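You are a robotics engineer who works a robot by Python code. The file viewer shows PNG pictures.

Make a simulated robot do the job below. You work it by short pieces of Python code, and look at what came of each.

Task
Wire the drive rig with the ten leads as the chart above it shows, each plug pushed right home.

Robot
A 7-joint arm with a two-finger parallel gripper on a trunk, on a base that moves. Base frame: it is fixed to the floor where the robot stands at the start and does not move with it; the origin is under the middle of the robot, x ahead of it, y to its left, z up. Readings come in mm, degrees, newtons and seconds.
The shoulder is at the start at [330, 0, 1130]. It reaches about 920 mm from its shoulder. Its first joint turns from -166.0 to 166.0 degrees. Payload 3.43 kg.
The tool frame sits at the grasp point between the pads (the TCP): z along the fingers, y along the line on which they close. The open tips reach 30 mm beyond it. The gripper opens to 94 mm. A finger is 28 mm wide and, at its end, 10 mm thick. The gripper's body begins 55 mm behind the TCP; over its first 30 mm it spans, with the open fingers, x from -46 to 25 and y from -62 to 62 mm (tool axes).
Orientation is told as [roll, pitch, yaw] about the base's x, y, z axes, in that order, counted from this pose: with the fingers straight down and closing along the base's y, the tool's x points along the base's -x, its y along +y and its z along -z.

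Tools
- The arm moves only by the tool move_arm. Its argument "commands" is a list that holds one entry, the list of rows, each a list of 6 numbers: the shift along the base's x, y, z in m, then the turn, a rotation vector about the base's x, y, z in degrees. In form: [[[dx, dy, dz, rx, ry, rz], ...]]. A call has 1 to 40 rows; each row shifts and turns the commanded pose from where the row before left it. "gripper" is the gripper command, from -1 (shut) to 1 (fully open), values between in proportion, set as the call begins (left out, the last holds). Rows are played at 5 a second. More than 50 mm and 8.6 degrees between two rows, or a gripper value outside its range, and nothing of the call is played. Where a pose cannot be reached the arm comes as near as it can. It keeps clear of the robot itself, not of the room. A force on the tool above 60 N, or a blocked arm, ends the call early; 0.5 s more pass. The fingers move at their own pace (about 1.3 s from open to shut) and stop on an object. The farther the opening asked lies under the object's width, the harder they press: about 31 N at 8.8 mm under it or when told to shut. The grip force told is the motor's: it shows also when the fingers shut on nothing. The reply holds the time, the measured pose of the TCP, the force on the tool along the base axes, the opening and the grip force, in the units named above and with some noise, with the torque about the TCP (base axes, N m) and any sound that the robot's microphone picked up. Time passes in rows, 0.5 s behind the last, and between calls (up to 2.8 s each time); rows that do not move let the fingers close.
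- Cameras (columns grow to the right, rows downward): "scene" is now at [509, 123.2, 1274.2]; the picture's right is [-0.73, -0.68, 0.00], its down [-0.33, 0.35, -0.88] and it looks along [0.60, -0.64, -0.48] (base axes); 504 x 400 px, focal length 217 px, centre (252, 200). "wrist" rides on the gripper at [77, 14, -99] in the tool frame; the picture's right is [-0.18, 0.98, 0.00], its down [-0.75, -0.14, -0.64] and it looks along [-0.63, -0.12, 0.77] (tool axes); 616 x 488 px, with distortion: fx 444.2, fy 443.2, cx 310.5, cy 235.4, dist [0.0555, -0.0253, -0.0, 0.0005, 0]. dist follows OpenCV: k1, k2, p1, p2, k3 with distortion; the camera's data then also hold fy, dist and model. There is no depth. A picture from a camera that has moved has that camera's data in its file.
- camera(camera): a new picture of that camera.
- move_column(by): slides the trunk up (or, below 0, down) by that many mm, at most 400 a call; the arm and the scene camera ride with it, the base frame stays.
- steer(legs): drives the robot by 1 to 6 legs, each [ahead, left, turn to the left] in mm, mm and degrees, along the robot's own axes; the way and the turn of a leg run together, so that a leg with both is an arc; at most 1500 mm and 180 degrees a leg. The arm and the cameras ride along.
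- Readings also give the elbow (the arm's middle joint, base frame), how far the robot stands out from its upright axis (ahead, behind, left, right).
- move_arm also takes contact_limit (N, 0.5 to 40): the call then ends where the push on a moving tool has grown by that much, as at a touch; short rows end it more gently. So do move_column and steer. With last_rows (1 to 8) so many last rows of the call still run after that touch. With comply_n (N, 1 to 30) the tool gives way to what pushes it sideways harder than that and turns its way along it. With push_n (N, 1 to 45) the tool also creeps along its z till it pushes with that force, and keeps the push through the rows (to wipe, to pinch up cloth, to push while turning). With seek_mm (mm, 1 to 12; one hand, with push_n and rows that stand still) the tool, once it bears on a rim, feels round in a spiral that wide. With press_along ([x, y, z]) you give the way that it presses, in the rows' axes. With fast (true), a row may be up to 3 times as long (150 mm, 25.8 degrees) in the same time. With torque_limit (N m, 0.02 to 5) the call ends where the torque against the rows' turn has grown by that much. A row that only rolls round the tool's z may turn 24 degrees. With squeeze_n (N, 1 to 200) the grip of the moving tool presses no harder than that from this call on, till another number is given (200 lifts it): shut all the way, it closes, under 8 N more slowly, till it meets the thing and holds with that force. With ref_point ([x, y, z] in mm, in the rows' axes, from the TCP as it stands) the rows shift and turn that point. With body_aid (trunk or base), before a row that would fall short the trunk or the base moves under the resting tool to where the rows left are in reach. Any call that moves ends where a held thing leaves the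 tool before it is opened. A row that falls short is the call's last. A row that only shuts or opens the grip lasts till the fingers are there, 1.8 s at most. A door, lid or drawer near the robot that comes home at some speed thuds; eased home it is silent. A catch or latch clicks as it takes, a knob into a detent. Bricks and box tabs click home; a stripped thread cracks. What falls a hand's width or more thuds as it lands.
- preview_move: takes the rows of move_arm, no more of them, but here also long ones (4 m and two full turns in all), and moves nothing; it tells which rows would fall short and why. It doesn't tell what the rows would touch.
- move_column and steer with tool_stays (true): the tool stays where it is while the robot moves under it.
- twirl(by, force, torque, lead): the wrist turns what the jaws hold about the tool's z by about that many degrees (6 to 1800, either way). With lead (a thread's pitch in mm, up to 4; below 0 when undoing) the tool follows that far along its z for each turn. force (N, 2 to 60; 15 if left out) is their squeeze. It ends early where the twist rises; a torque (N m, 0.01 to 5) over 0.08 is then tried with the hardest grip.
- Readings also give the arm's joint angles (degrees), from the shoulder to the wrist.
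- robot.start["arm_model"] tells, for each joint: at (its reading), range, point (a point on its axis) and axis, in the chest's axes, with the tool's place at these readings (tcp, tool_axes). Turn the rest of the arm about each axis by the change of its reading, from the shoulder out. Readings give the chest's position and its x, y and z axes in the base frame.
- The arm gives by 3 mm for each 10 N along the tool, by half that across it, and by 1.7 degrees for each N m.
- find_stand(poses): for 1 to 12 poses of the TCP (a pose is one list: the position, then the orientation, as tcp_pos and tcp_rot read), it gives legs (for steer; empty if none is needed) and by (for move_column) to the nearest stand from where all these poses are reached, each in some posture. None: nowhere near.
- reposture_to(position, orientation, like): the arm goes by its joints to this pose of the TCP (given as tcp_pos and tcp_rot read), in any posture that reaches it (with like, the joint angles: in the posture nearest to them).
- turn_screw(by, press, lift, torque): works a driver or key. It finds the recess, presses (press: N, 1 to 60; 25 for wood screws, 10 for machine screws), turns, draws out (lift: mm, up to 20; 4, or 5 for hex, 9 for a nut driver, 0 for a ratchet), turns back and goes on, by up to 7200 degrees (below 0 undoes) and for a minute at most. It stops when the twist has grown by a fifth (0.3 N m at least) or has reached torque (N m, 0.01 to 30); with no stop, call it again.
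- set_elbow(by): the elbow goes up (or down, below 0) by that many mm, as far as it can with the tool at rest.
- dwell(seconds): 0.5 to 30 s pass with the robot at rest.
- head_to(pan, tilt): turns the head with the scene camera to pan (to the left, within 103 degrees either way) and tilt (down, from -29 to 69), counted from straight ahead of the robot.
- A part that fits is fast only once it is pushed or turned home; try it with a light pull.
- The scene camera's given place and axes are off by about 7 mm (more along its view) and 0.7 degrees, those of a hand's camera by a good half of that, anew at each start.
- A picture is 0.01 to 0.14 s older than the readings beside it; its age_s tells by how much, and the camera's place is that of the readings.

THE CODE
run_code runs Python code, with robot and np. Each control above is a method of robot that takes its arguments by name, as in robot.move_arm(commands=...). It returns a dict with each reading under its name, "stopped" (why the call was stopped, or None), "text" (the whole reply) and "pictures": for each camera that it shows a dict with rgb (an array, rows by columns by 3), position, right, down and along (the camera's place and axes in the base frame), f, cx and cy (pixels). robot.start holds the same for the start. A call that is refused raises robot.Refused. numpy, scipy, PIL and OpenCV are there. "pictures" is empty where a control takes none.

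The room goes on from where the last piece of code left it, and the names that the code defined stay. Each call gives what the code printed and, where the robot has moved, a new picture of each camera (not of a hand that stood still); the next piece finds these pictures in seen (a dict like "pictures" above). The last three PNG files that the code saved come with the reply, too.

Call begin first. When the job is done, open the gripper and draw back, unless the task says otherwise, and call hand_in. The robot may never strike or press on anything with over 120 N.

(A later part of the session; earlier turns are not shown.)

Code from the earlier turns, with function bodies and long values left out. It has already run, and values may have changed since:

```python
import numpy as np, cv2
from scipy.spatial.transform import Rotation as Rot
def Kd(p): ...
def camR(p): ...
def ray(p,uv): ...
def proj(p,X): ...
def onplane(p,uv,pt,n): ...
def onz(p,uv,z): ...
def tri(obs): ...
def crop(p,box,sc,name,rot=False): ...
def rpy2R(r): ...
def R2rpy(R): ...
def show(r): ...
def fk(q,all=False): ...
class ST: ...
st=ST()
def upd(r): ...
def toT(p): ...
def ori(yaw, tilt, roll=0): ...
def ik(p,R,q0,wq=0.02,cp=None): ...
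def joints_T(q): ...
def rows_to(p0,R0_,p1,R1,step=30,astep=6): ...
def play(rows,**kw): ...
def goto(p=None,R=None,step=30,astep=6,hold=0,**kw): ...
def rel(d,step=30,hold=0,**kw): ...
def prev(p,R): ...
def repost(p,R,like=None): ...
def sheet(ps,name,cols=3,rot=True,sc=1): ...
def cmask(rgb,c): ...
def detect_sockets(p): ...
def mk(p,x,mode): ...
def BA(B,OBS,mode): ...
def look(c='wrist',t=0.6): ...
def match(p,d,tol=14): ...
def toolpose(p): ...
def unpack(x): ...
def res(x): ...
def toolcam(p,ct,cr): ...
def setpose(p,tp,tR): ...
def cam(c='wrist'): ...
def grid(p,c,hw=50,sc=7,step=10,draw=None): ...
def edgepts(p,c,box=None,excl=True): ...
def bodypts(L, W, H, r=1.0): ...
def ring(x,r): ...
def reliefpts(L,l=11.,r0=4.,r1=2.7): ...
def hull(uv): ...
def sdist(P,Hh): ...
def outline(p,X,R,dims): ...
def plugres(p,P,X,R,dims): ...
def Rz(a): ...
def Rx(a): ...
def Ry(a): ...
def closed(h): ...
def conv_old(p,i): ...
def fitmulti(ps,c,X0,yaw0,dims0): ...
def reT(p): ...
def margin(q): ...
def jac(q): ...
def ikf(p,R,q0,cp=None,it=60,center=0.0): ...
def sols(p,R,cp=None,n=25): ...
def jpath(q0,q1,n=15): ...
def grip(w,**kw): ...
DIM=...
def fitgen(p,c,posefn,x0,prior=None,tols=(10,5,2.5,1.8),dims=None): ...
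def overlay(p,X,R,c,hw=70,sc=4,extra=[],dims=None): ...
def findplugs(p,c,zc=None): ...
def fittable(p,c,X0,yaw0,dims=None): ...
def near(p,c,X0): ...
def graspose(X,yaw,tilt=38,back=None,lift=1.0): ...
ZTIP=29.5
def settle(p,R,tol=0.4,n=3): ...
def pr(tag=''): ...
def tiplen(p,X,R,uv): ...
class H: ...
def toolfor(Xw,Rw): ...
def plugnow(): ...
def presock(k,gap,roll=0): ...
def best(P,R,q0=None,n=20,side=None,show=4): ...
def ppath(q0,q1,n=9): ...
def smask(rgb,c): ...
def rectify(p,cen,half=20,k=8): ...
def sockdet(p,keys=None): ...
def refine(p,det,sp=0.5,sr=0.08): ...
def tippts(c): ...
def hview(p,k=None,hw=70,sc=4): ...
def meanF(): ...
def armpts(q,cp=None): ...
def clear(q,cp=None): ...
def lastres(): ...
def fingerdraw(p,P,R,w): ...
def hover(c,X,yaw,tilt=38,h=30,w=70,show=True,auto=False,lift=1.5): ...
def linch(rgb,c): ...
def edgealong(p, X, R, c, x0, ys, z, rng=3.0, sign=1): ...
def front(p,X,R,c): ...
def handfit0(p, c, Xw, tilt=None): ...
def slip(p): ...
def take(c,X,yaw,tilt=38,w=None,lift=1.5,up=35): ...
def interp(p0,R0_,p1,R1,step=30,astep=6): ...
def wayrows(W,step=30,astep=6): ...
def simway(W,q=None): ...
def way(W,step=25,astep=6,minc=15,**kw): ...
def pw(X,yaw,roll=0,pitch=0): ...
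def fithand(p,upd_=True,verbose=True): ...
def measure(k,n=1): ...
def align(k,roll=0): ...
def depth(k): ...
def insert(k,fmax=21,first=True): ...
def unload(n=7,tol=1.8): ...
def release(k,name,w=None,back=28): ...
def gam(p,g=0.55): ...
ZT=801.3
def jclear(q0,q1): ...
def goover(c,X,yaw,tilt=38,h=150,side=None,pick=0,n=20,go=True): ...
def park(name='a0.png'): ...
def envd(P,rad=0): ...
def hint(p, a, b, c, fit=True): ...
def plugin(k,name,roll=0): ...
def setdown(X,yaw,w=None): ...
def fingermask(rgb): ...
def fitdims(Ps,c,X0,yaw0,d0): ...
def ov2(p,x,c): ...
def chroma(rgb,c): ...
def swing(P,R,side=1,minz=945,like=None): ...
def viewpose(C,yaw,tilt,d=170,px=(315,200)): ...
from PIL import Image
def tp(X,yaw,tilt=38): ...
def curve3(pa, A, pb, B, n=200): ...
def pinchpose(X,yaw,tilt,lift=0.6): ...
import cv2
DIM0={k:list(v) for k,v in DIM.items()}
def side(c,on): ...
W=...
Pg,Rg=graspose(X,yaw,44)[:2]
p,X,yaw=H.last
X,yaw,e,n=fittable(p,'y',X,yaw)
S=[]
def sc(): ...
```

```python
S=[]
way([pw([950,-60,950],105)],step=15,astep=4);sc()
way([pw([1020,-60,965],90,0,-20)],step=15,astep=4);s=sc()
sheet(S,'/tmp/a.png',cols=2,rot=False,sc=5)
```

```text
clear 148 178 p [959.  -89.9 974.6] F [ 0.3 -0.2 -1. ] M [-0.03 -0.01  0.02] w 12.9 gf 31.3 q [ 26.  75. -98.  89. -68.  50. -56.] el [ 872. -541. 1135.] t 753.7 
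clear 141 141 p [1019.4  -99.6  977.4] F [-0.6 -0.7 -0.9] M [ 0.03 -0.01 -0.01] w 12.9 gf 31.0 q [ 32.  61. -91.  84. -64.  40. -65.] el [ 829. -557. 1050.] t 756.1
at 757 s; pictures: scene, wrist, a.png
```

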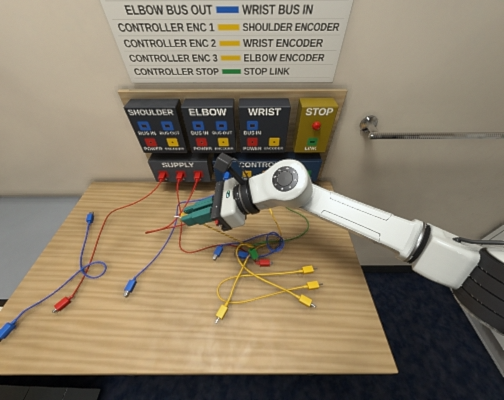

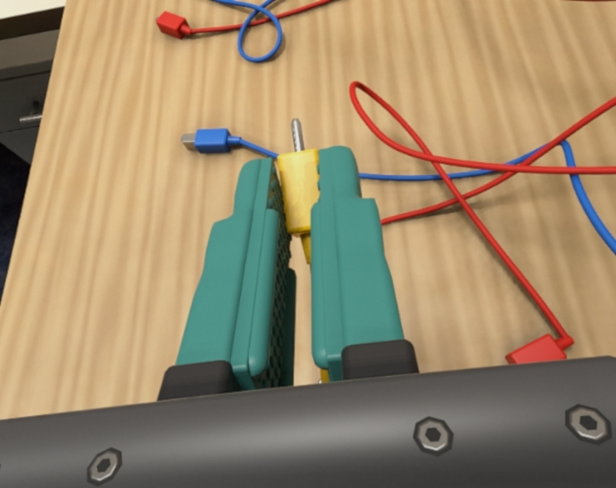

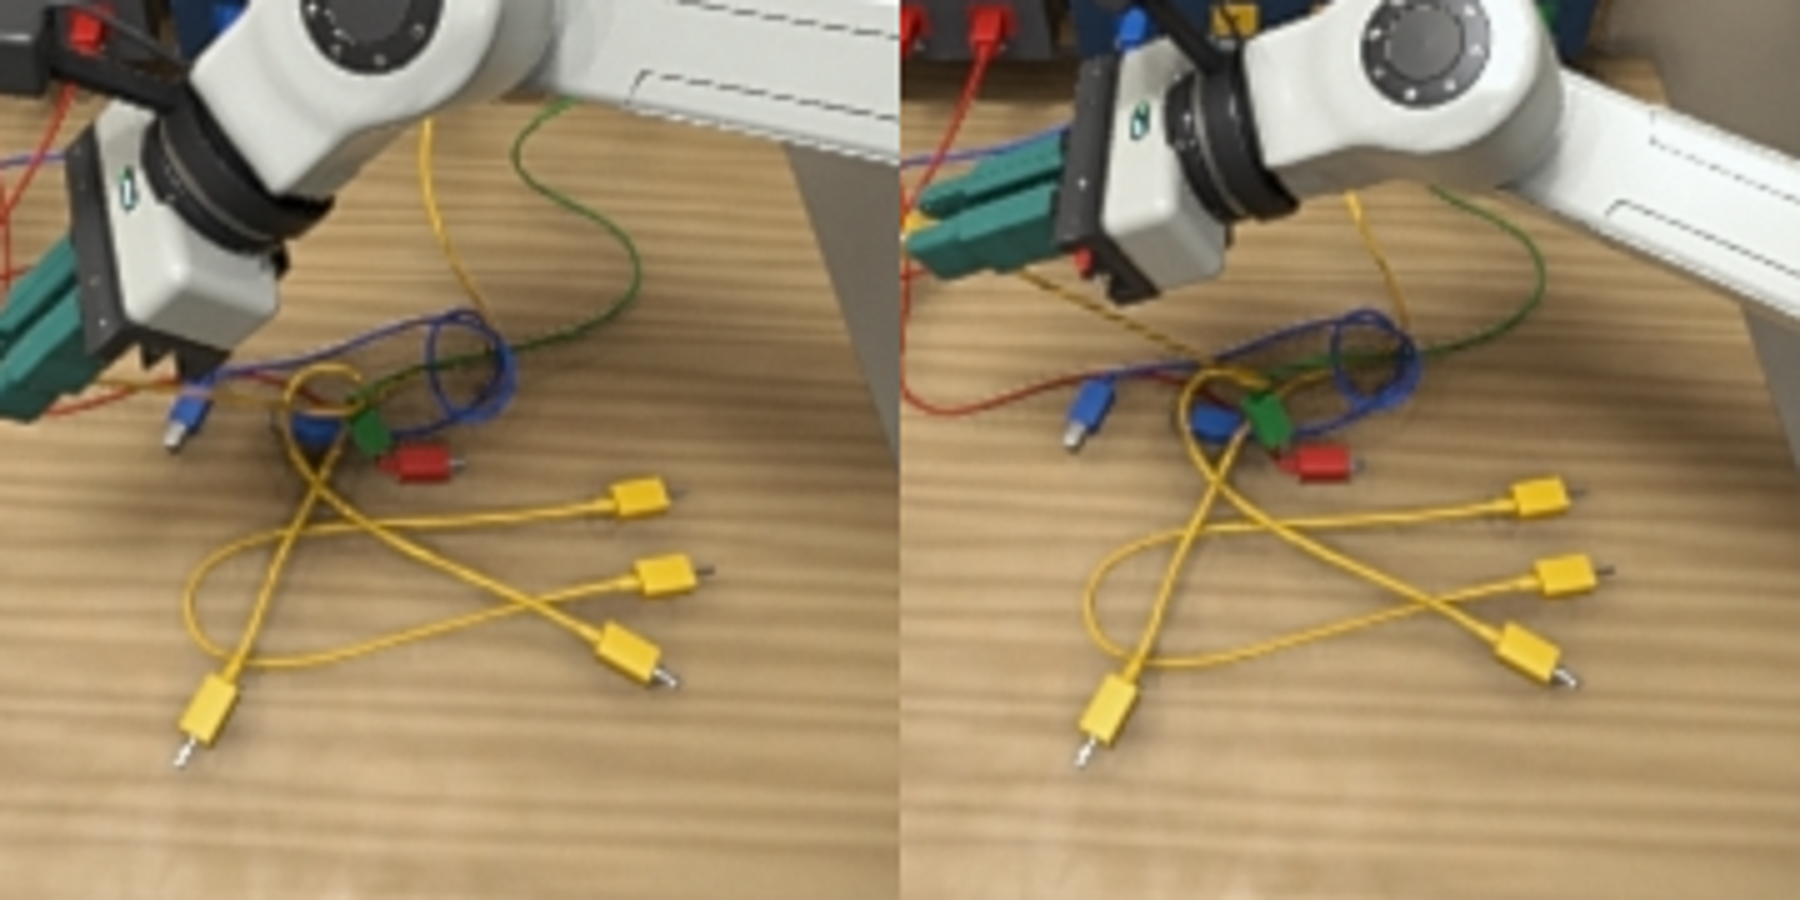

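```python
S=[]
way([pw([950,-70,950],105),pw([900,-130,920],125),pw([865,-200,895],145),pw([850,-270,870],160)],step=15,astep=4);sc()
p=setdown([845,-295],165)
s=sc()
sheet(S,'/tmp/a.png',cols=2,rot=False,sc=4)
```

```text
clear 150 178 p [ 958.2 -103.3  974.8] F [-0.5  0.   0.8] M [0.01 0.01 0.02] w 12.9 gf 30.7 q [ 28.  75. -98.  90. -68.  51. -56.] el [ 871. -552. 1136.] t 758.3 
clear 140 147 p [ 920.9 -158.6  943.3] F [-0.2 -0.2  0.3] M [-0.   -0.02  0.04] w 12.9 gf 30.8 q [ 32.  71. -99.  89. -64.  65. -79.] el [ 849. -570. 1109.] t 759.9 
clear 135 123 p [ 890.9 -217.5  919.5] F [-0.9  0.4 -0.2] M [-0.   -0.02 -0.01] w 12.9 gf 30.2 q [  34.   71. -102.   87.  -63.   80.  -98.] el [ 845. -584. 1101.] t 761.5 
clear 132 99 p [ 883.  -282.   894.9] F [-0.4 -0.3  0. ] M [ 0.02 -0.02 -0.03] w 12.9 gf 31.3 q [  37.   71. -106.   84.  -65.   90. -114.] el [ 836. -599. 1104.] t 763.1 
clear 89 46 p [ 878.1 -301.4  840.5] F [ 0.1 -0.6 -0.3] M [ 0.   -0.04 -0.01] w 12.9 gf 31.3 q [  37.   68. -110.   79.  -69.   91. -123.] el [ 826. -589. 1083.] t 765.1 
down p [ 877.2 -302.4  832.6] F [-0.6 -0.4  1.5] M [0.01 0.08 0.02] w 12.9 gf 31.2 q [  37.   68. -110.   78.  -69.   90. -124.] el [ 826. -588. 1080.] t 767.4 STOP:stopped in row 9: the force on the tool changed by as much as was asked; the commanded pos
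at 772 s; pictures: scene, wrist, a.png
```

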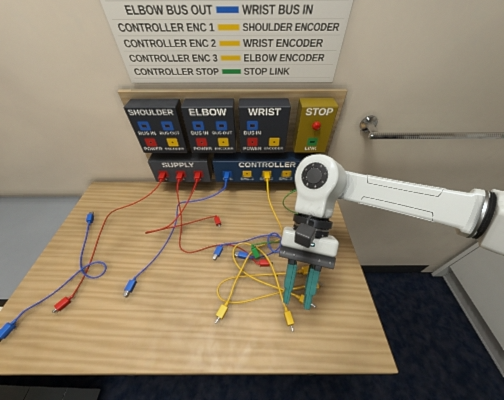

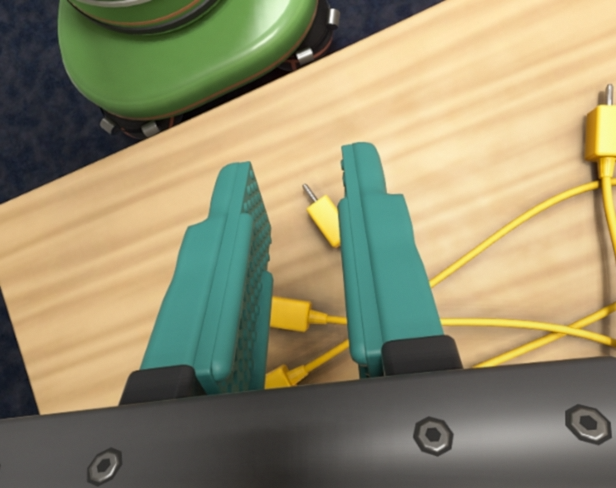

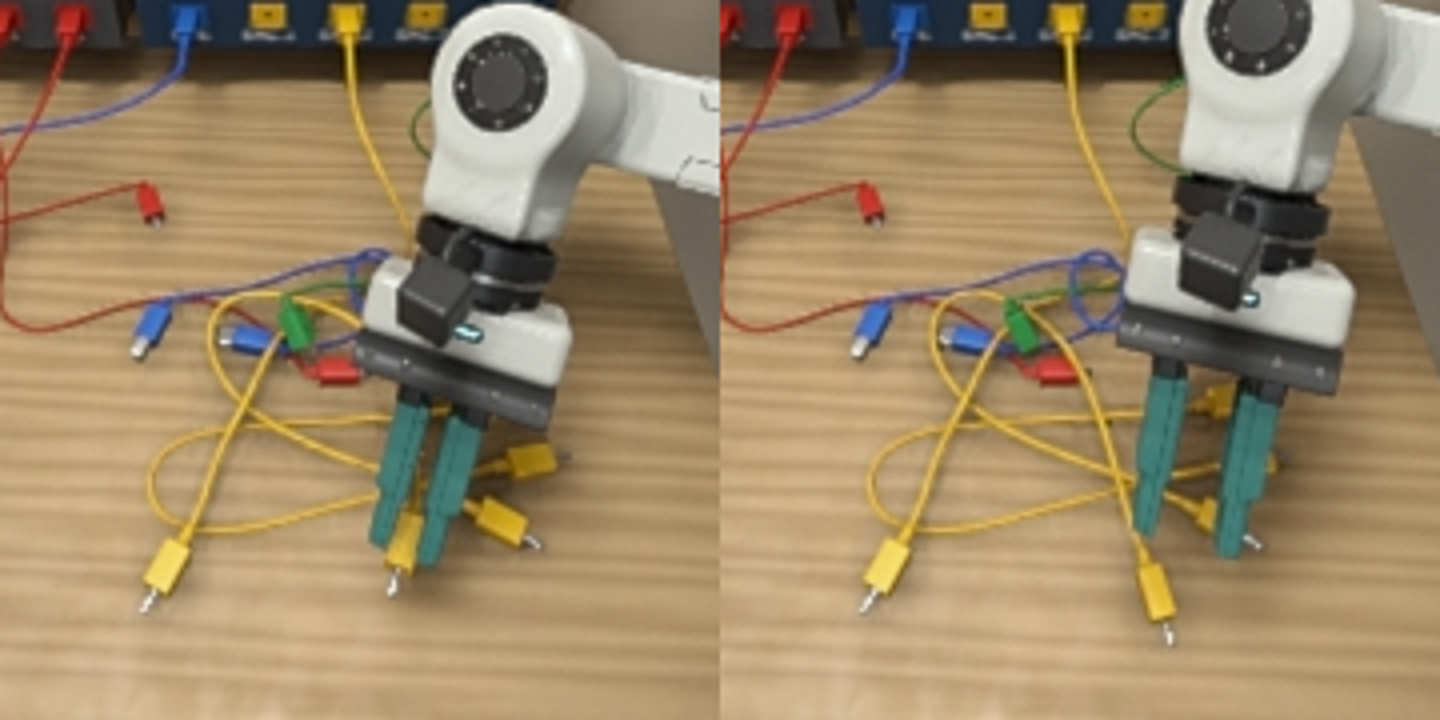

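```python
rel([0,0,40],gripper=1)
ps=[]
for C,yaw,tilt,d in [([1020,-270,825.],150,50,240),([1020,-270,825.],85,50,230)]:
    P,R=viewpose(np.array(C),yaw,tilt,d,px=(315,200));print(P.round())
    way([(np.array([(st.p[0]+P[0])/2,(st.p[1]+P[1])/2,max(P[2],975)]),st.R),(P,R)],hold=1)
    ps.append(look())
Image.fromarray(ps[0]['rgb']).resize((1232,976),Image.BICUBIC).save('/tmp/a.png')
Image.fromarray(ps[1]['rgb']).resize((1232,976),Image.BICUBIC).save('/tmp/b.png')
```

```text
[1043. -277.  943.]
clear 41 123 p [ 961.  -289.   974.4] F [0.3 1.1 0.3] M [ 0.   -0.01  0.03] w 93.9 gf 0.1 q [  29.   79. -100.   70.  -59.  103. -122.] el [ 874. -557. 1159.] t 774.6 
clear 12 55 p [1041.1 -276.6  941.7] F [0.7 0.1 1.1] M [-0.01 -0.    0.01] w 93.9 gf 0.1 q [  23.   78.  -99.   51.  -60.   97. -122.] el [ 883. -522. 1147.] t 776.0 
[1023. -292.  933.]
clear 8 64 p [1032.7 -284.5  976.2] F [ 0.  -0.1  0.7] M [-0.01  0.01  0.05] w 93.9 gf 0.0 q [  26.   80.  -98.   57.  -59.   98. -118.] el [ 882. -541. 1167.] t 777.6
at 778 s; pictures: scene, wrist, a.png, b.png
```

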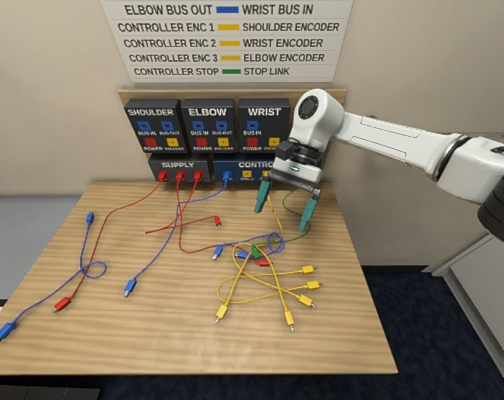

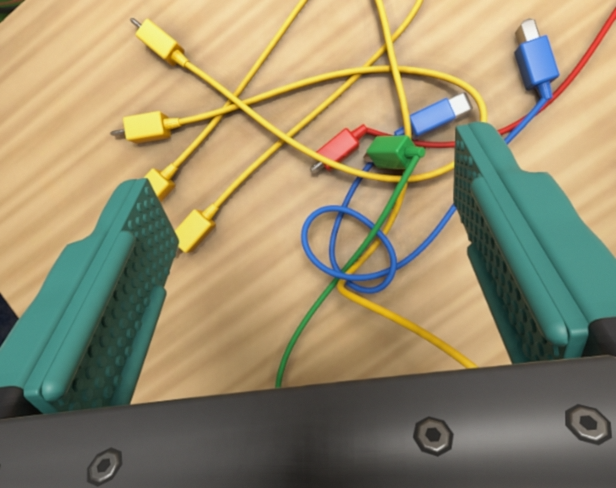

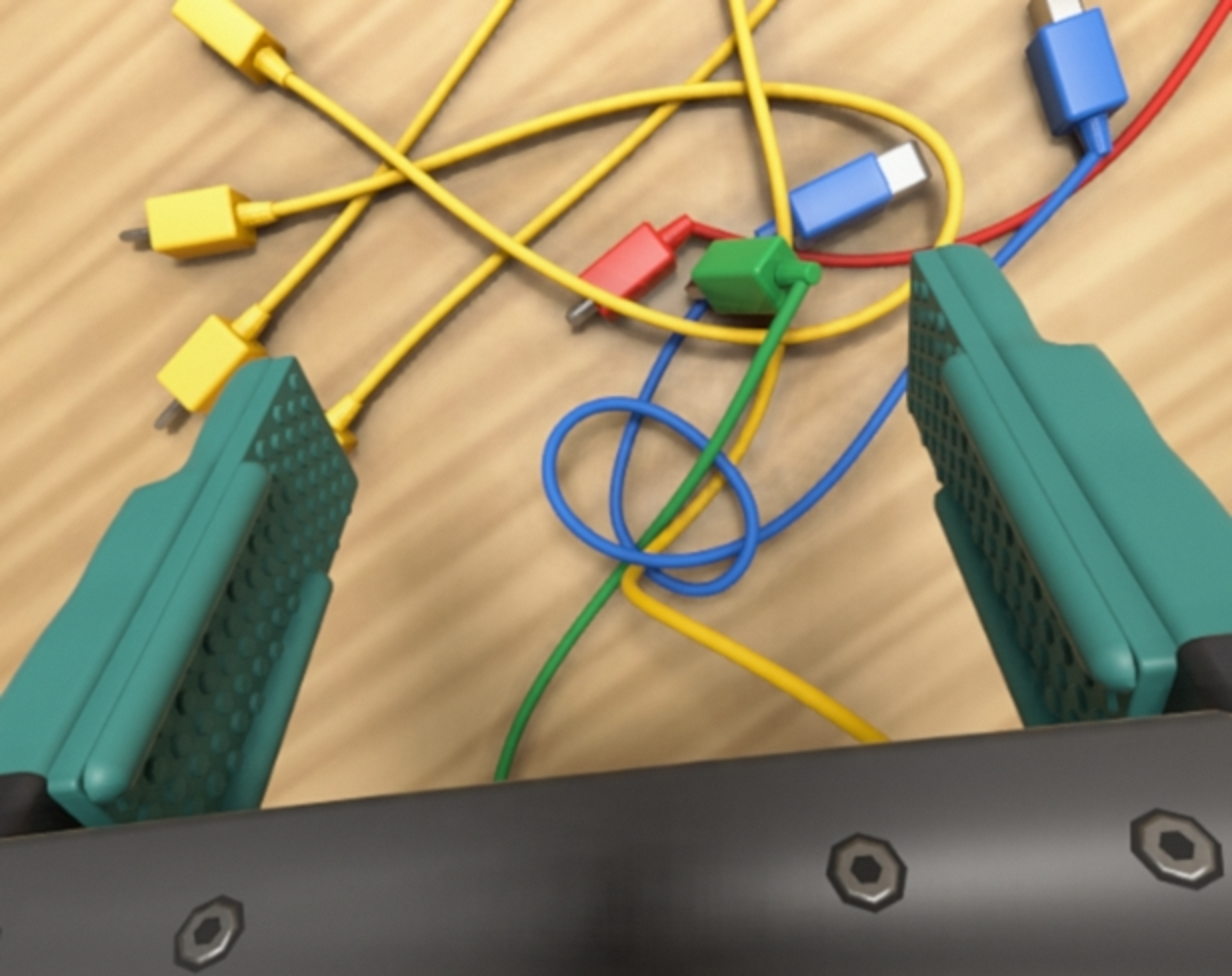

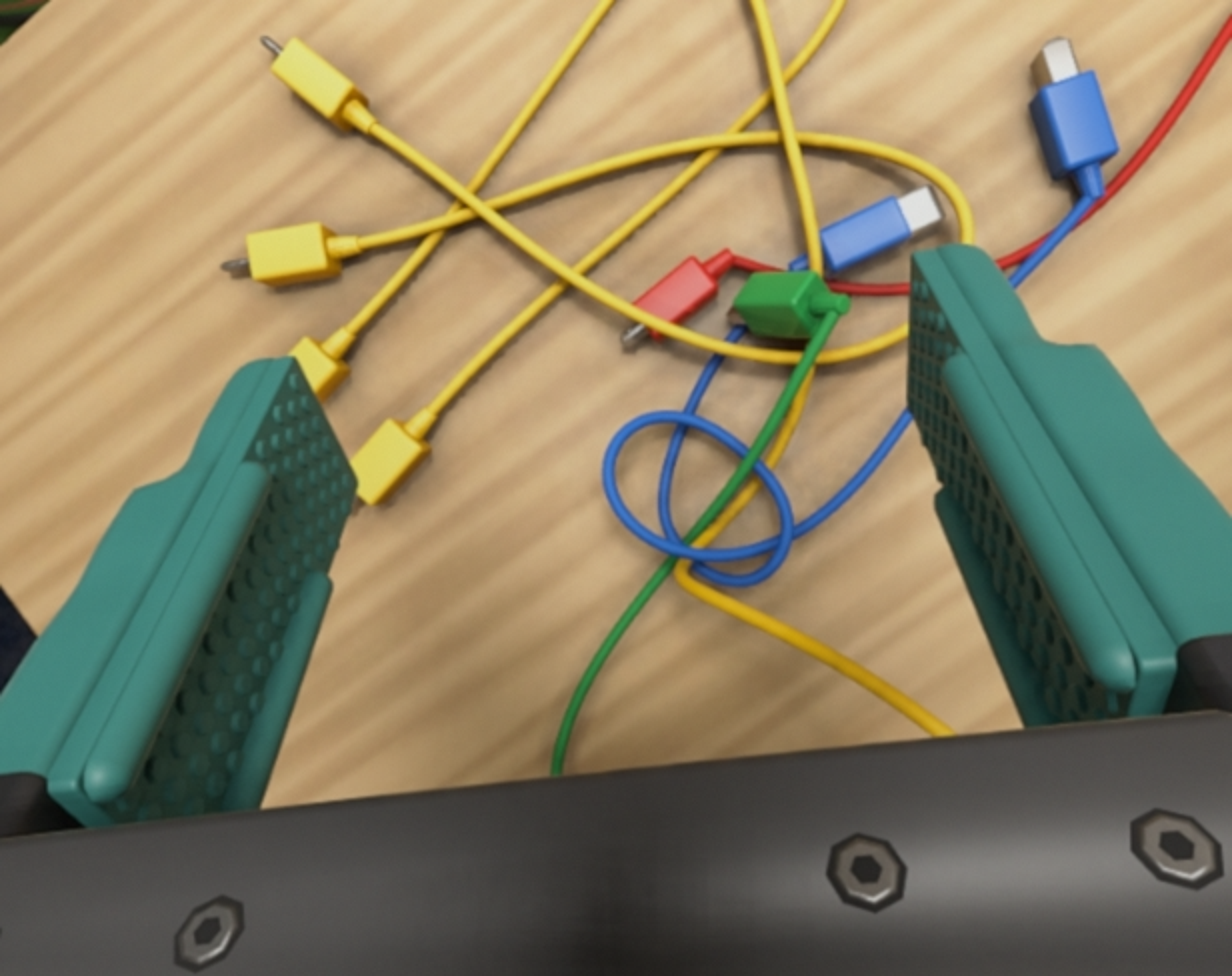

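```python
def ahead(W,q=None,p=None,R=None):
    q=np.array(st.q if q is None else q,float);p=st.p if p is None else p;R=st.R if R is None else R
    m=np.array([1e9,1e9]);
    for P1,R1 in W:
        ang=np.degrees(np.linalg.norm(Rot.from_matrix(R1@R.T).as_rotvec()));n=int(max(1,np.ceil(max(np.linalg.norm(P1-p)/30,ang/6))))
        rv=Rot.from_matrix(R1@R.T).as_rotvec()
        for i in range(1,n+1):
            r=ikf(p+(P1-p)*i/n,Rot.from_rotvec(rv*i/n).as_matrix()@R,q);q=r[0]
            m=np.minimum(m,clear(q))
        p,R=P1,R1
    return m,q
from scipy.spatial.transform import Rotation as Rot
def sway(W,minc=20,**kw):
    m,q=ahead(W)
    if m.min()<min(minc,np.min(clear(st.q))-1): print('REFUSED clearance',m.round(),np.round(q));return False
    return way(W,minc=min(minc,15),**kw)
pE=ps[0]
P,R=viewpose(np.array([1040,-275,825.]),80,50,220,px=(315,200))
W=[(st.p+[-70,0,0],st.R),(np.array([990,-290,980.]),ori(100,50)),(P,R)]
print(ahead(W))
ok=sway(W,hold=1)
if ok: pF=look();Image.fromarray(pF['rgb']).resize((1232,976),Image.BICUBIC).save('/tmp/a.png')
```

```text
(array([28.49, 81.89]), array([  50.38,   72.71, -100.34,   89.36,  -77.08,   50.39,  -50.74]))
clear 65 124 p [ 962.1 -285.2  977.8] F [-0.7 -0.1 -0.7] M [ 0.01  0.04 -0.01] w 93.9 gf 0.1 q [  35.   80.  -99.   79.  -60.   91. -108.] el [ 857. -596. 1160.] t 779.1 
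clear 138 163 p [ 991.4 -290.3  977.5] F [ 0.4 -0.  -0.8] M [ 0.02  0.02 -0.01] w 93.9 gf 0.0 q [ 50.  78. -99.  94. -66.  61. -66.] el [ 797. -667. 1150.] t 781.4 
clear 134 127 p [1039.7 -296.6  923.8] F [-0.5  0.   0.1] M [-0.01  0.01  0.01] w 93.9 gf 0.0 q [  50.   75. -103.   90.  -74.   48.  -52.] el [ 793. -667. 1131.] t 782.6
at 783 s; pictures: scene, wrist, a.png
```

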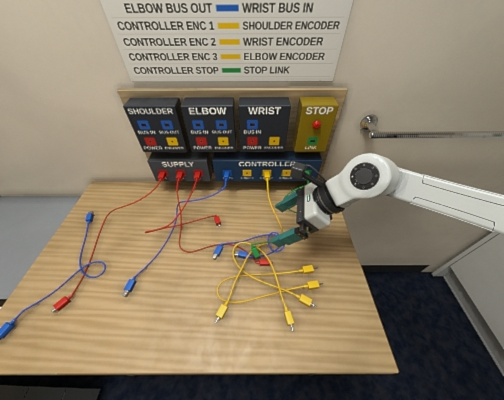

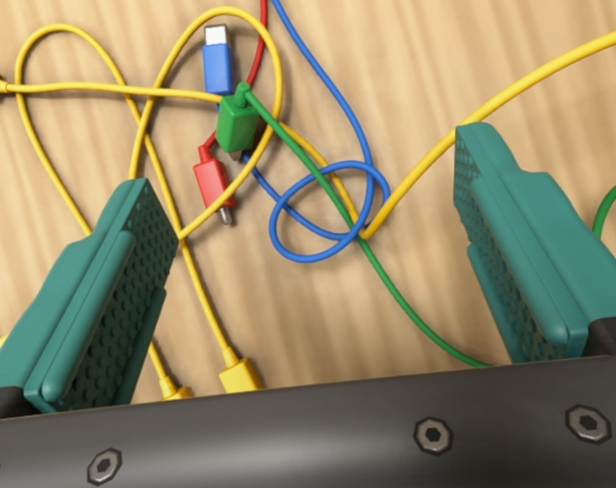

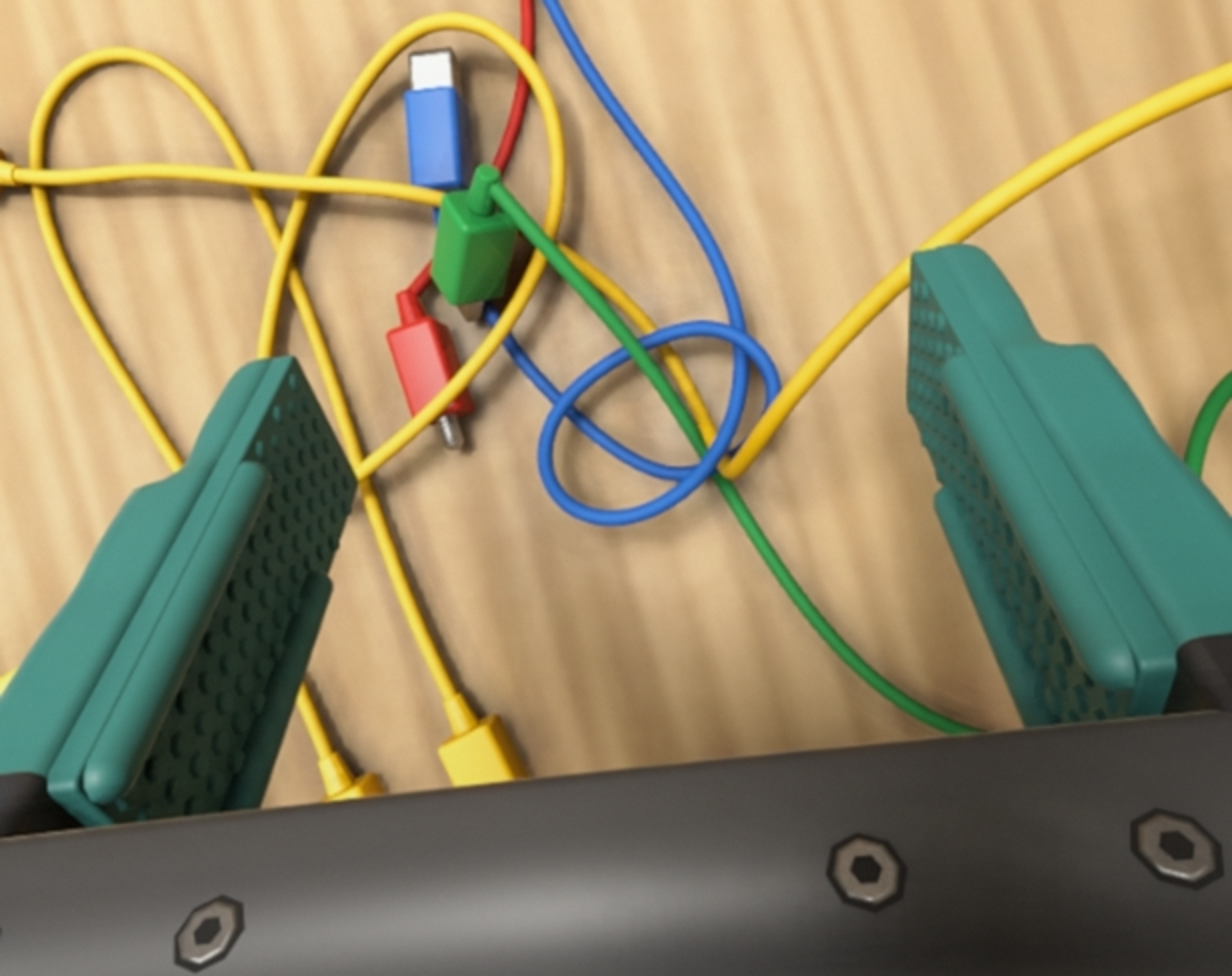

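```python
h=lambda L:np.array(L,float)/2-0.25
print('neck',tri([(pE,h([815,272])),(pF,h([487,172]))]))
print('tip',tri([(pE,h([688,291])),(pF,h([474,320]))]))
GE=h([(805,280),(790,310),(750,385),(715,450),(680,500),(650,535),(600,600),(550,665),(510,740)])
GF=h([(500,195),(530,230),(560,262),(610,315),(650,370),(690,430),(725,480),(770,555),(830,635)])
print(curve3(pF,GF,pE,GE).round(1))
LE=h([(655,575),(695,590),(735,575),(752,520),(730,470),(690,425),(630,403),(585,412),(560,440),(548,480),(555,510),(580,535),(640,558),(720,552),(770,535),(830,480),(900,380)])
LF=h([(773,390),(750,345),(700,328),(640,345),(580,385),(545,440),(560,495),(605,517),(680,495),(725,440),(740,370),(720,270)])
LL=curve3(pF,LF,pE,LE);print(LL.round(1))
print(curve3(pF,h([(680,472),(610,445),(560,400),(515,345)]),pE,h([(640,555),(620,520),(620,470),(640,405),(665,355),(700,305)])).round(1))
print(curve3(pF,h([(740,460),(790,390),(850,325),(705,425),(670,360),(610,290)]),pE,h([(880,738),(750,660),(640,600),(628,578),(650,550),(700,500),(745,440),(778,350)])).round(1))
```

```text
neck (array([1023.6 , -213.89,  833.92]), [0.35436580542368606, 0.37094813309181557])
tip (array([1001.4 , -238.27,  799.31]), [0.35250732123406464, 0.3679998891597602])
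[[1022.2 -214.2  817.3    0.1]
 [1024.8 -220.3  801.3    0.2]
 [1030.2 -231.9  803.3    0.1]
 [1040.2 -253.9  823.3    0.1]
 [1049.4 -279.4  903.3    0.9]
 [1050.9 -288.2  844.3    0. ]
 [1055.5 -298.7  938.3    0.3]
 [1059.  -318.4  859.3    0.1]
 [1068.1 -349.2  807.3    0.1]]
[[1074.1 -283.4  803.3    0.7]
 [1068.  -276.4  863.3    0.1]
 [1058.5 -278.   920.3    0.3]
 [1044.4 -261.4  809.3    0.1]
 [1026.  -266.5  810.3    0. ]
 [1032.  -285.6  915.3    0.1]
 [1013.3 -292.8  818.3    2.2]
 [1024.2 -301.5  828.3    0.1]
 [1042.8 -302.2  819.3    0.1]
 [1058.  -292.2  801.3    0.9]
 [1067.1 -276.1  810.3    0.1]
 [1070.2 -249.4  808.3    0.2]]
[[1043.7 -296.7  801.3    1.3]
 [1027.6 -283.7  801.3    1.1]
 [1020.9 -269.5  818.3    0.1]
 [1021.5 -260.   858.3    0.1]]
[[1059.4 -298.1  842.3    0.1]
 [1072.  -287.9  871.3    1. ]
 [1084.9 -280.5  879.3    0.4]
 [1054.8 -289.8  887.3    0.2]
 [1051.4 -271.4  840.3    0.4]
 [1041.3 -245.   809.3    0.2]]
at 783 s; pictures: none, as the robot has not moved
```

```python
C=np.array([1040,-270,825.])
P,R=viewpose(C,85,22,220,px=(315,200));print(P.round())
P[2]=max(P[2],925)
ok=sway([(P+[0,0,30],R),(P,R)],hold=1)
pG=look();Image.fromarray(pG['rgb']).resize((1232,976),Image.BICUBIC).save('/tmp/a.png')
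P,R=viewpose(C,85,75,230,px=(315,180));print(P.round())
ok=sway([(st.p+[0,0,40],st.R),(P,R)],hold=1)
pH=look();Image.fromarray(pH['rgb']).resize((1232,976),Image.BICUBIC).save('/tmp/b.png')
print(pF['position'],pG['position'],pH['position'])
```

```text
[1038. -335.  901.]
clear 119 120 p [1038.5 -333.2  953.4] F [ 0.1 -0.3 -0.6] M [ 0.01  0.   -0.05] w 93.9 gf 0.1 q [ 60.  56. -93.  84. -55.  58. -83.] el [ 723. -666. 1021.] t 784.8 
clear 94 102 p [1037.5 -334.8  926.4] F [ 0.3  1.1 -0.5] M [ 0.01  0.01 -0.03] w 93.9 gf 0.1 q [ 60.  54. -94.  81. -56.  59. -86.] el [ 717. -659. 1010.] t 785.7 
[1045. -254.  935.]
clear 133 124 p [1038.1 -334.9  966.4] F [ 0.4  0.7 -1.2] M [-0.    0.01  0.02] w 93.9 gf 0.0 q [ 60.  58. -93.  85. -54.  58. -82.] el [ 724. -668. 1035.] t 787.2 
clear 93 137 p [1045.4 -256.6  934.8] F [-0.2 -0.5  0.1] M [ 0.02 -0.02  0.01] w 93.9 gf 0.1 q [  31.   91. -109.   84.  -78.   59.  -35.] el [ 873. -576. 1227.] t 789.4 
[1056.14 -295.68 1044.28] [1048.8  -389.12 1034.48] [1065.59 -201.94 1044.23]
at 790 s; pictures: scene, wrist, a.png, b.png
```

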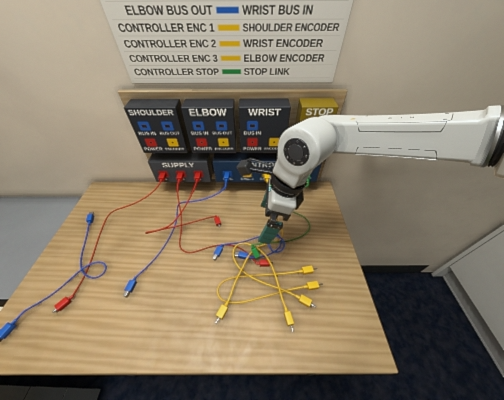

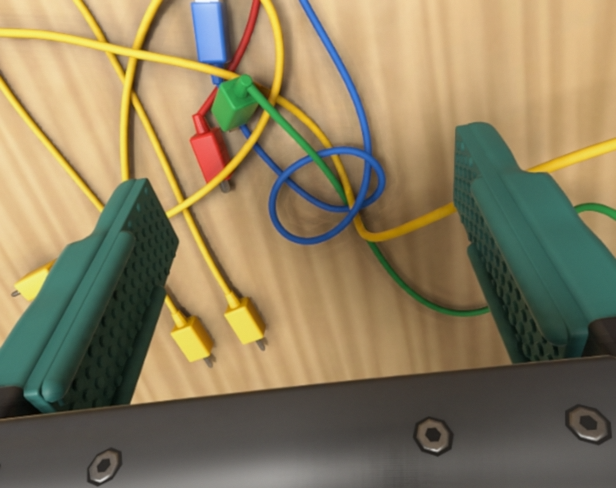

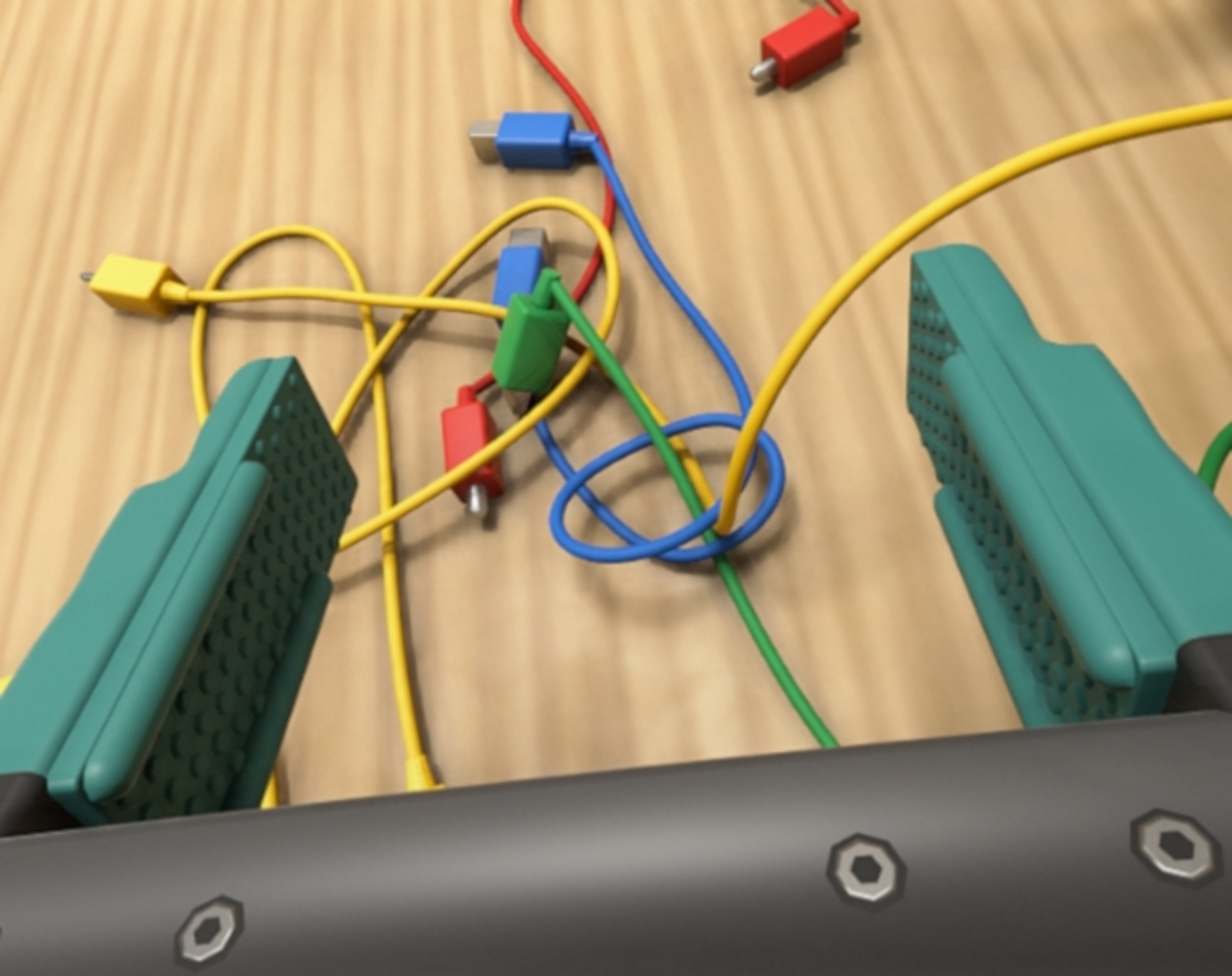

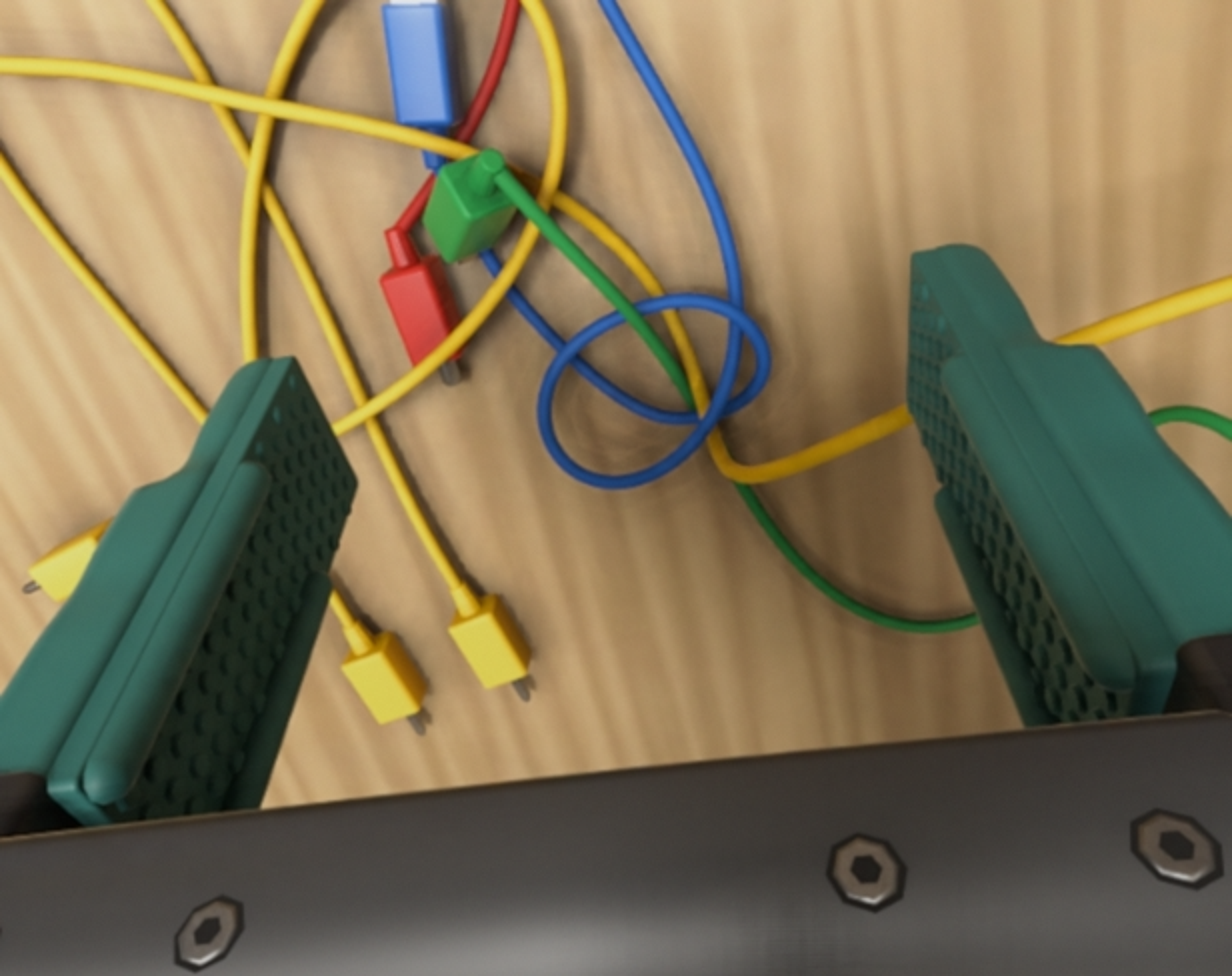

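```python
print('neck',tri([(pE,h([815,272])),(pF,h([487,172])),(pG,h([549,274])),(pH,h([490,160]))]))
print('tip',tri([(pF,h([474,316])),(pG,h([519,410]))]))
GG=h([(555,285),(580,320),(620,375),(660,440),(695,505),(725,570),(770,660),(830,745)])
GH=h([(500,175),(530,205),(560,240),(600,285),(640,330),(680,385),(750,500),(800,570)])
print(curve3(pH,GH,pG,GG).round(1))
LG=h([(720,545),(760,520),(778,475),(765,438),(720,418),(660,435),(600,462),(565,492),(555,520),(570,548),(610,555),(660,545),(710,518),(745,470),(748,420),(720,345),(660,265)])
LH=h([(764,360),(745,320),(690,300),(630,312),(570,350),(545,400),(560,455),(612,483),(670,465),(710,420),(735,350),(730,260)])
LL=curve3(pH,LH,pG,LG);print(LL.round(1))
print(curve3(pH,h([(690,417),(630,403),(570,360),(515,295)]),pG,h([(720,548),(680,556),(640,545),(600,510),(570,475),(540,425)])).round(1))
print('Y3');print(curve3(pH,h([(400,388),(470,325),(520,255),(552,170),(558,100)]),pG,h([(345,545),(440,485),(520,430),(575,380),(605,330),(613,270),(590,215)])).round(1))
```

```text
neck (array([1023.89, -215.03,  839.15]), [0.9043711175238566, 2.1048357903206347, 1.4651414114614383, 0.8105214318346863])
tip (array([1004.61, -240.45,  813.28]), [0.8145954989531882, 0.7165432257508235])
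[[1024.6 -218.4  837.3    0.1]
 [1028.4 -226.7  833.3    0.2]
 [1032.4 -236.3  831.3    0.5]
 [1038.1 -249.9  827.3    0.5]
 [1044.  -265.7  819.3    0.3]
 [1049.9 -285.9  811.3    0.6]
 [1061.1 -330.7  802.3    0.6]
 [1070.9 -352.5  812.3    7.2]]
[[1073.5 -282.5  817.3    1.2]
 [1070.9 -270.3  818.3    0.7]
 [1058.3 -261.5  818.3    0.6]
 [1042.3 -261.4  815.3    1.1]
 [1024.2 -267.1  816.3    0.7]
 [1011.3 -282.2  807.3    0.2]
 [1018.1 -286.2  840.3    0.4]
 [1027.1 -301.3  831.3    1. ]
 [1043.4 -299.9  831.3    0.4]
 [1055.7 -297.   814.3    0.8]
 [1066.6 -274.5  827.3    0.2]
 [1070.6 -257.2  805.3    1. ]]
[[1050.3 -296.4  810.3    0.7]
 [1034.3 -289.9  805.3    0.4]
 [1021.3 -273.1  805.3    0.2]
 [1011.9 -251.7  804.3    0.2]]
Y3
[[ 977.3 -264.7  820.3    0.7]
 [1001.3 -253.2  819.3    0.7]
 [1019.3 -239.6  817.3    0.2]
 [1039.4 -218.3  860.3    0.1]
 [1040.7 -207.3  829.3    0.4]]
at 790 s; pictures: none, as the robot has not moved
```

```python
L=onz(pF,h([(770,555),(800,598),(830,635),(865,670)]),ZT+1.8);print(L.round(1))
Xp=L[2];d=L[1]-L[3];yw=np.degrees(np.arctan2(d[1],d[0]));print(yw)
P,R=pinchpose(Xp,yw-5,60)
W=[(np.array([1060,-345,950.]),R),(P+[0,0,45],R)]
print(ahead(W+[(P,R)]))
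ok=sway(W,gripper=26/47-1,hold=1)
def showf(p,P,R,w,pts=(),name='/tmp/a.png'):
    im=np.array(Image.fromarray(p['rgb']).resize((1232,976),Image.BICUBIC))
    for d in fingerdraw(p,P,R,w):
        cv2.polylines(im,[np.round(np.array(d[0])*2+.5).astype(np.int32)],False,(0,255,0),1)
    for X in pts: cv2.circle(im,tuple(np.round(proj(p,np.array([X]))[0]*2+.5).astype(int)),3,(255,0,255),-1)
    Image.fromarray(im).save(name)
p=look();showf(p,P,R,26,[Xp])
```

```text
[[1059.8 -325.3  803.1]
 [1063.8 -338.6  803.1]
 [1068.3 -350.2  803.1]
 [1074.1 -361.6  803.1]]
113.99676384955484
(array([67.42, 56.27]), array([  39.85,   71.92, -105.65,   60.17,  -66.35,   67.9 ,  -96.34]))
clear 72 94 p [1059.2 -344.8  948.5] F [ 0.1  0.4 -0.4] M [ 0.    0.   -0.02] w 25.8 gf 0.2 q [  43.   82. -101.   74.  -64.   71.  -84.] el [ 829. -634. 1172.] t 791.5 
clear 65 55 p [1073.4 -362.6  879.2] F [-0.3 -0.6 -0.7] M [0.02 0.02 0.  ] w 25.8 gf 0.1 q [  41.   76. -104.   65.  -66.   70.  -92.] el [ 828. -624. 1133.] t 792.5
at 793 s; pictures: scene, wrist, a.png
```

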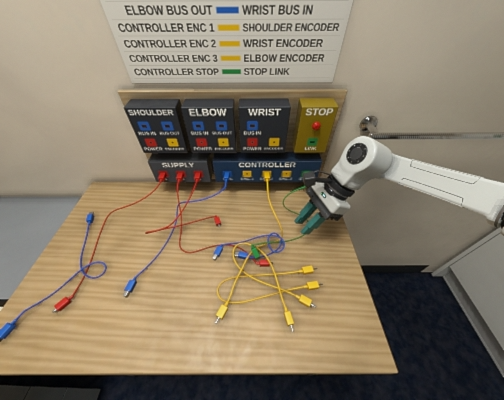

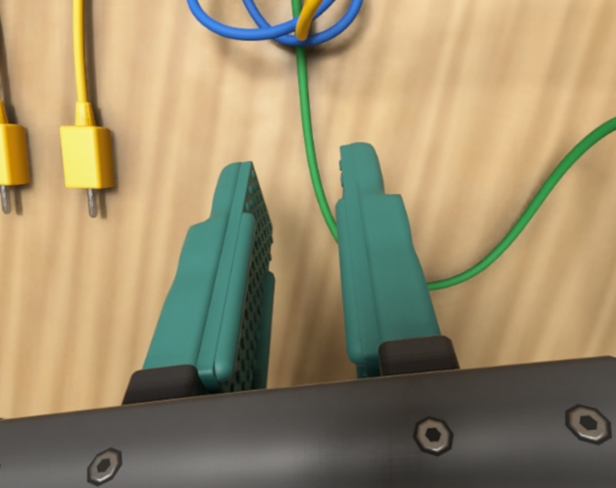

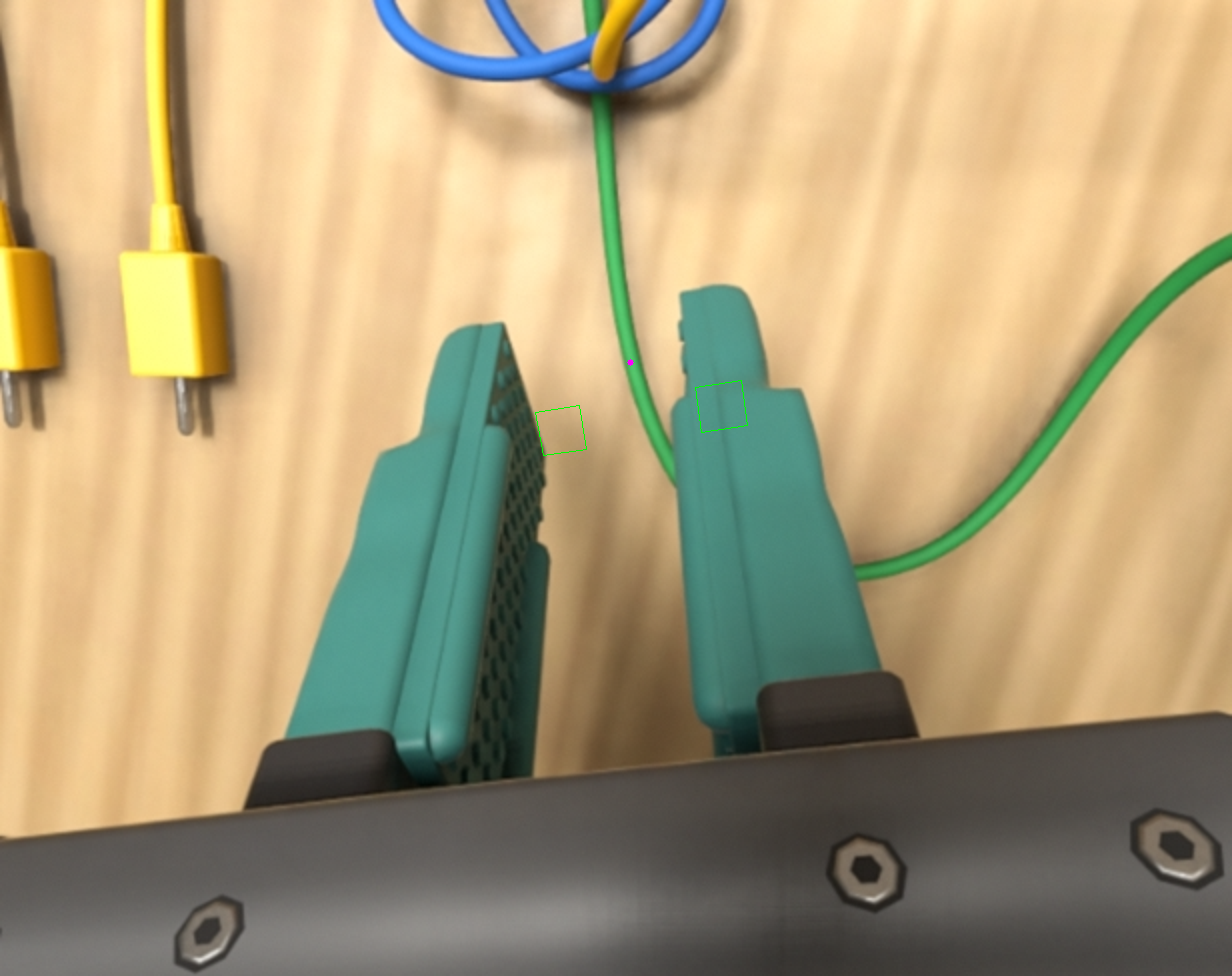

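```python
Xp=np.array([1036.3,-245.5,828.5])
R=ori(-67,88);P=Xp-R[:,2]*(ZTIP-5.0)
W=[(np.array([1060,-345,975.]),st.R),(np.array([1030,-270,985.]),ori(90,88)),(np.array([1030,-250,985.]),ori(10,88)),(P+[0,0,120],R),(P+[0,0,40],R)]
print(ahead(W+[(P,R)]))
ok=sway(W,gripper=30/47-1,hold=1,astep=8)
p=look();showf(p,P,R,14,[Xp])
```

```text
(array([65.74, 65.52]), array([  13.84,   95.9 , -130.16,   76.56,  -73.95,   54.2 ,  123.31]))
clear 77 82 p [1060.2 -344.8  976.1] F [-0.1 -0.7  0. ] M [ 0.03 -0.03 -0.01] w 29.4 gf 0.0 q [  43.   84. -100.   75.  -64.   74.  -82.] el [ 829. -640. 1188.] t 794.4 
clear 119 142 p [1031.  -270.1  983.5] F [ 0.5 -0.8  0.1] M [-0.03  0.01  0.02] w 29.4 gf 0.0 q [  28.  100. -109.   87.  -77.   70.  -35.] el [ 876. -557. 1281.] t 796.0 
clear 129 111 p [1028.5 -251.2  984.5] F [-0.3 -0.2 -0.5] M [0.02 0.02 0.  ] w 29.4 gf 0.1 q [  23.  106. -116.   87.  -73.   64.   48.] el [ 879. -523. 1318.] t 798.5 
clear 111 141 p [1037.8 -246.   972.1] F [-0.3 -0.5  0.5] M [-0.01  0.02  0.01] w 29.4 gf 0.0 q [  18.  107. -122.   83.  -68.   63.  122.] el [ 888. -500. 1320.] t 800.9 
clear 108 120 p [1035.5 -241.7  893.6] F [ 0.3  0.5 -0.4] M [ 0.    0.02 -0.01] w 29.4 gf 0.2 q [  16.  100. -127.   80.  -74.   57.  124.] el [ 899. -482. 1273.] t 802.0
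at 803 s; pictures: scene, wrist, a.png
```

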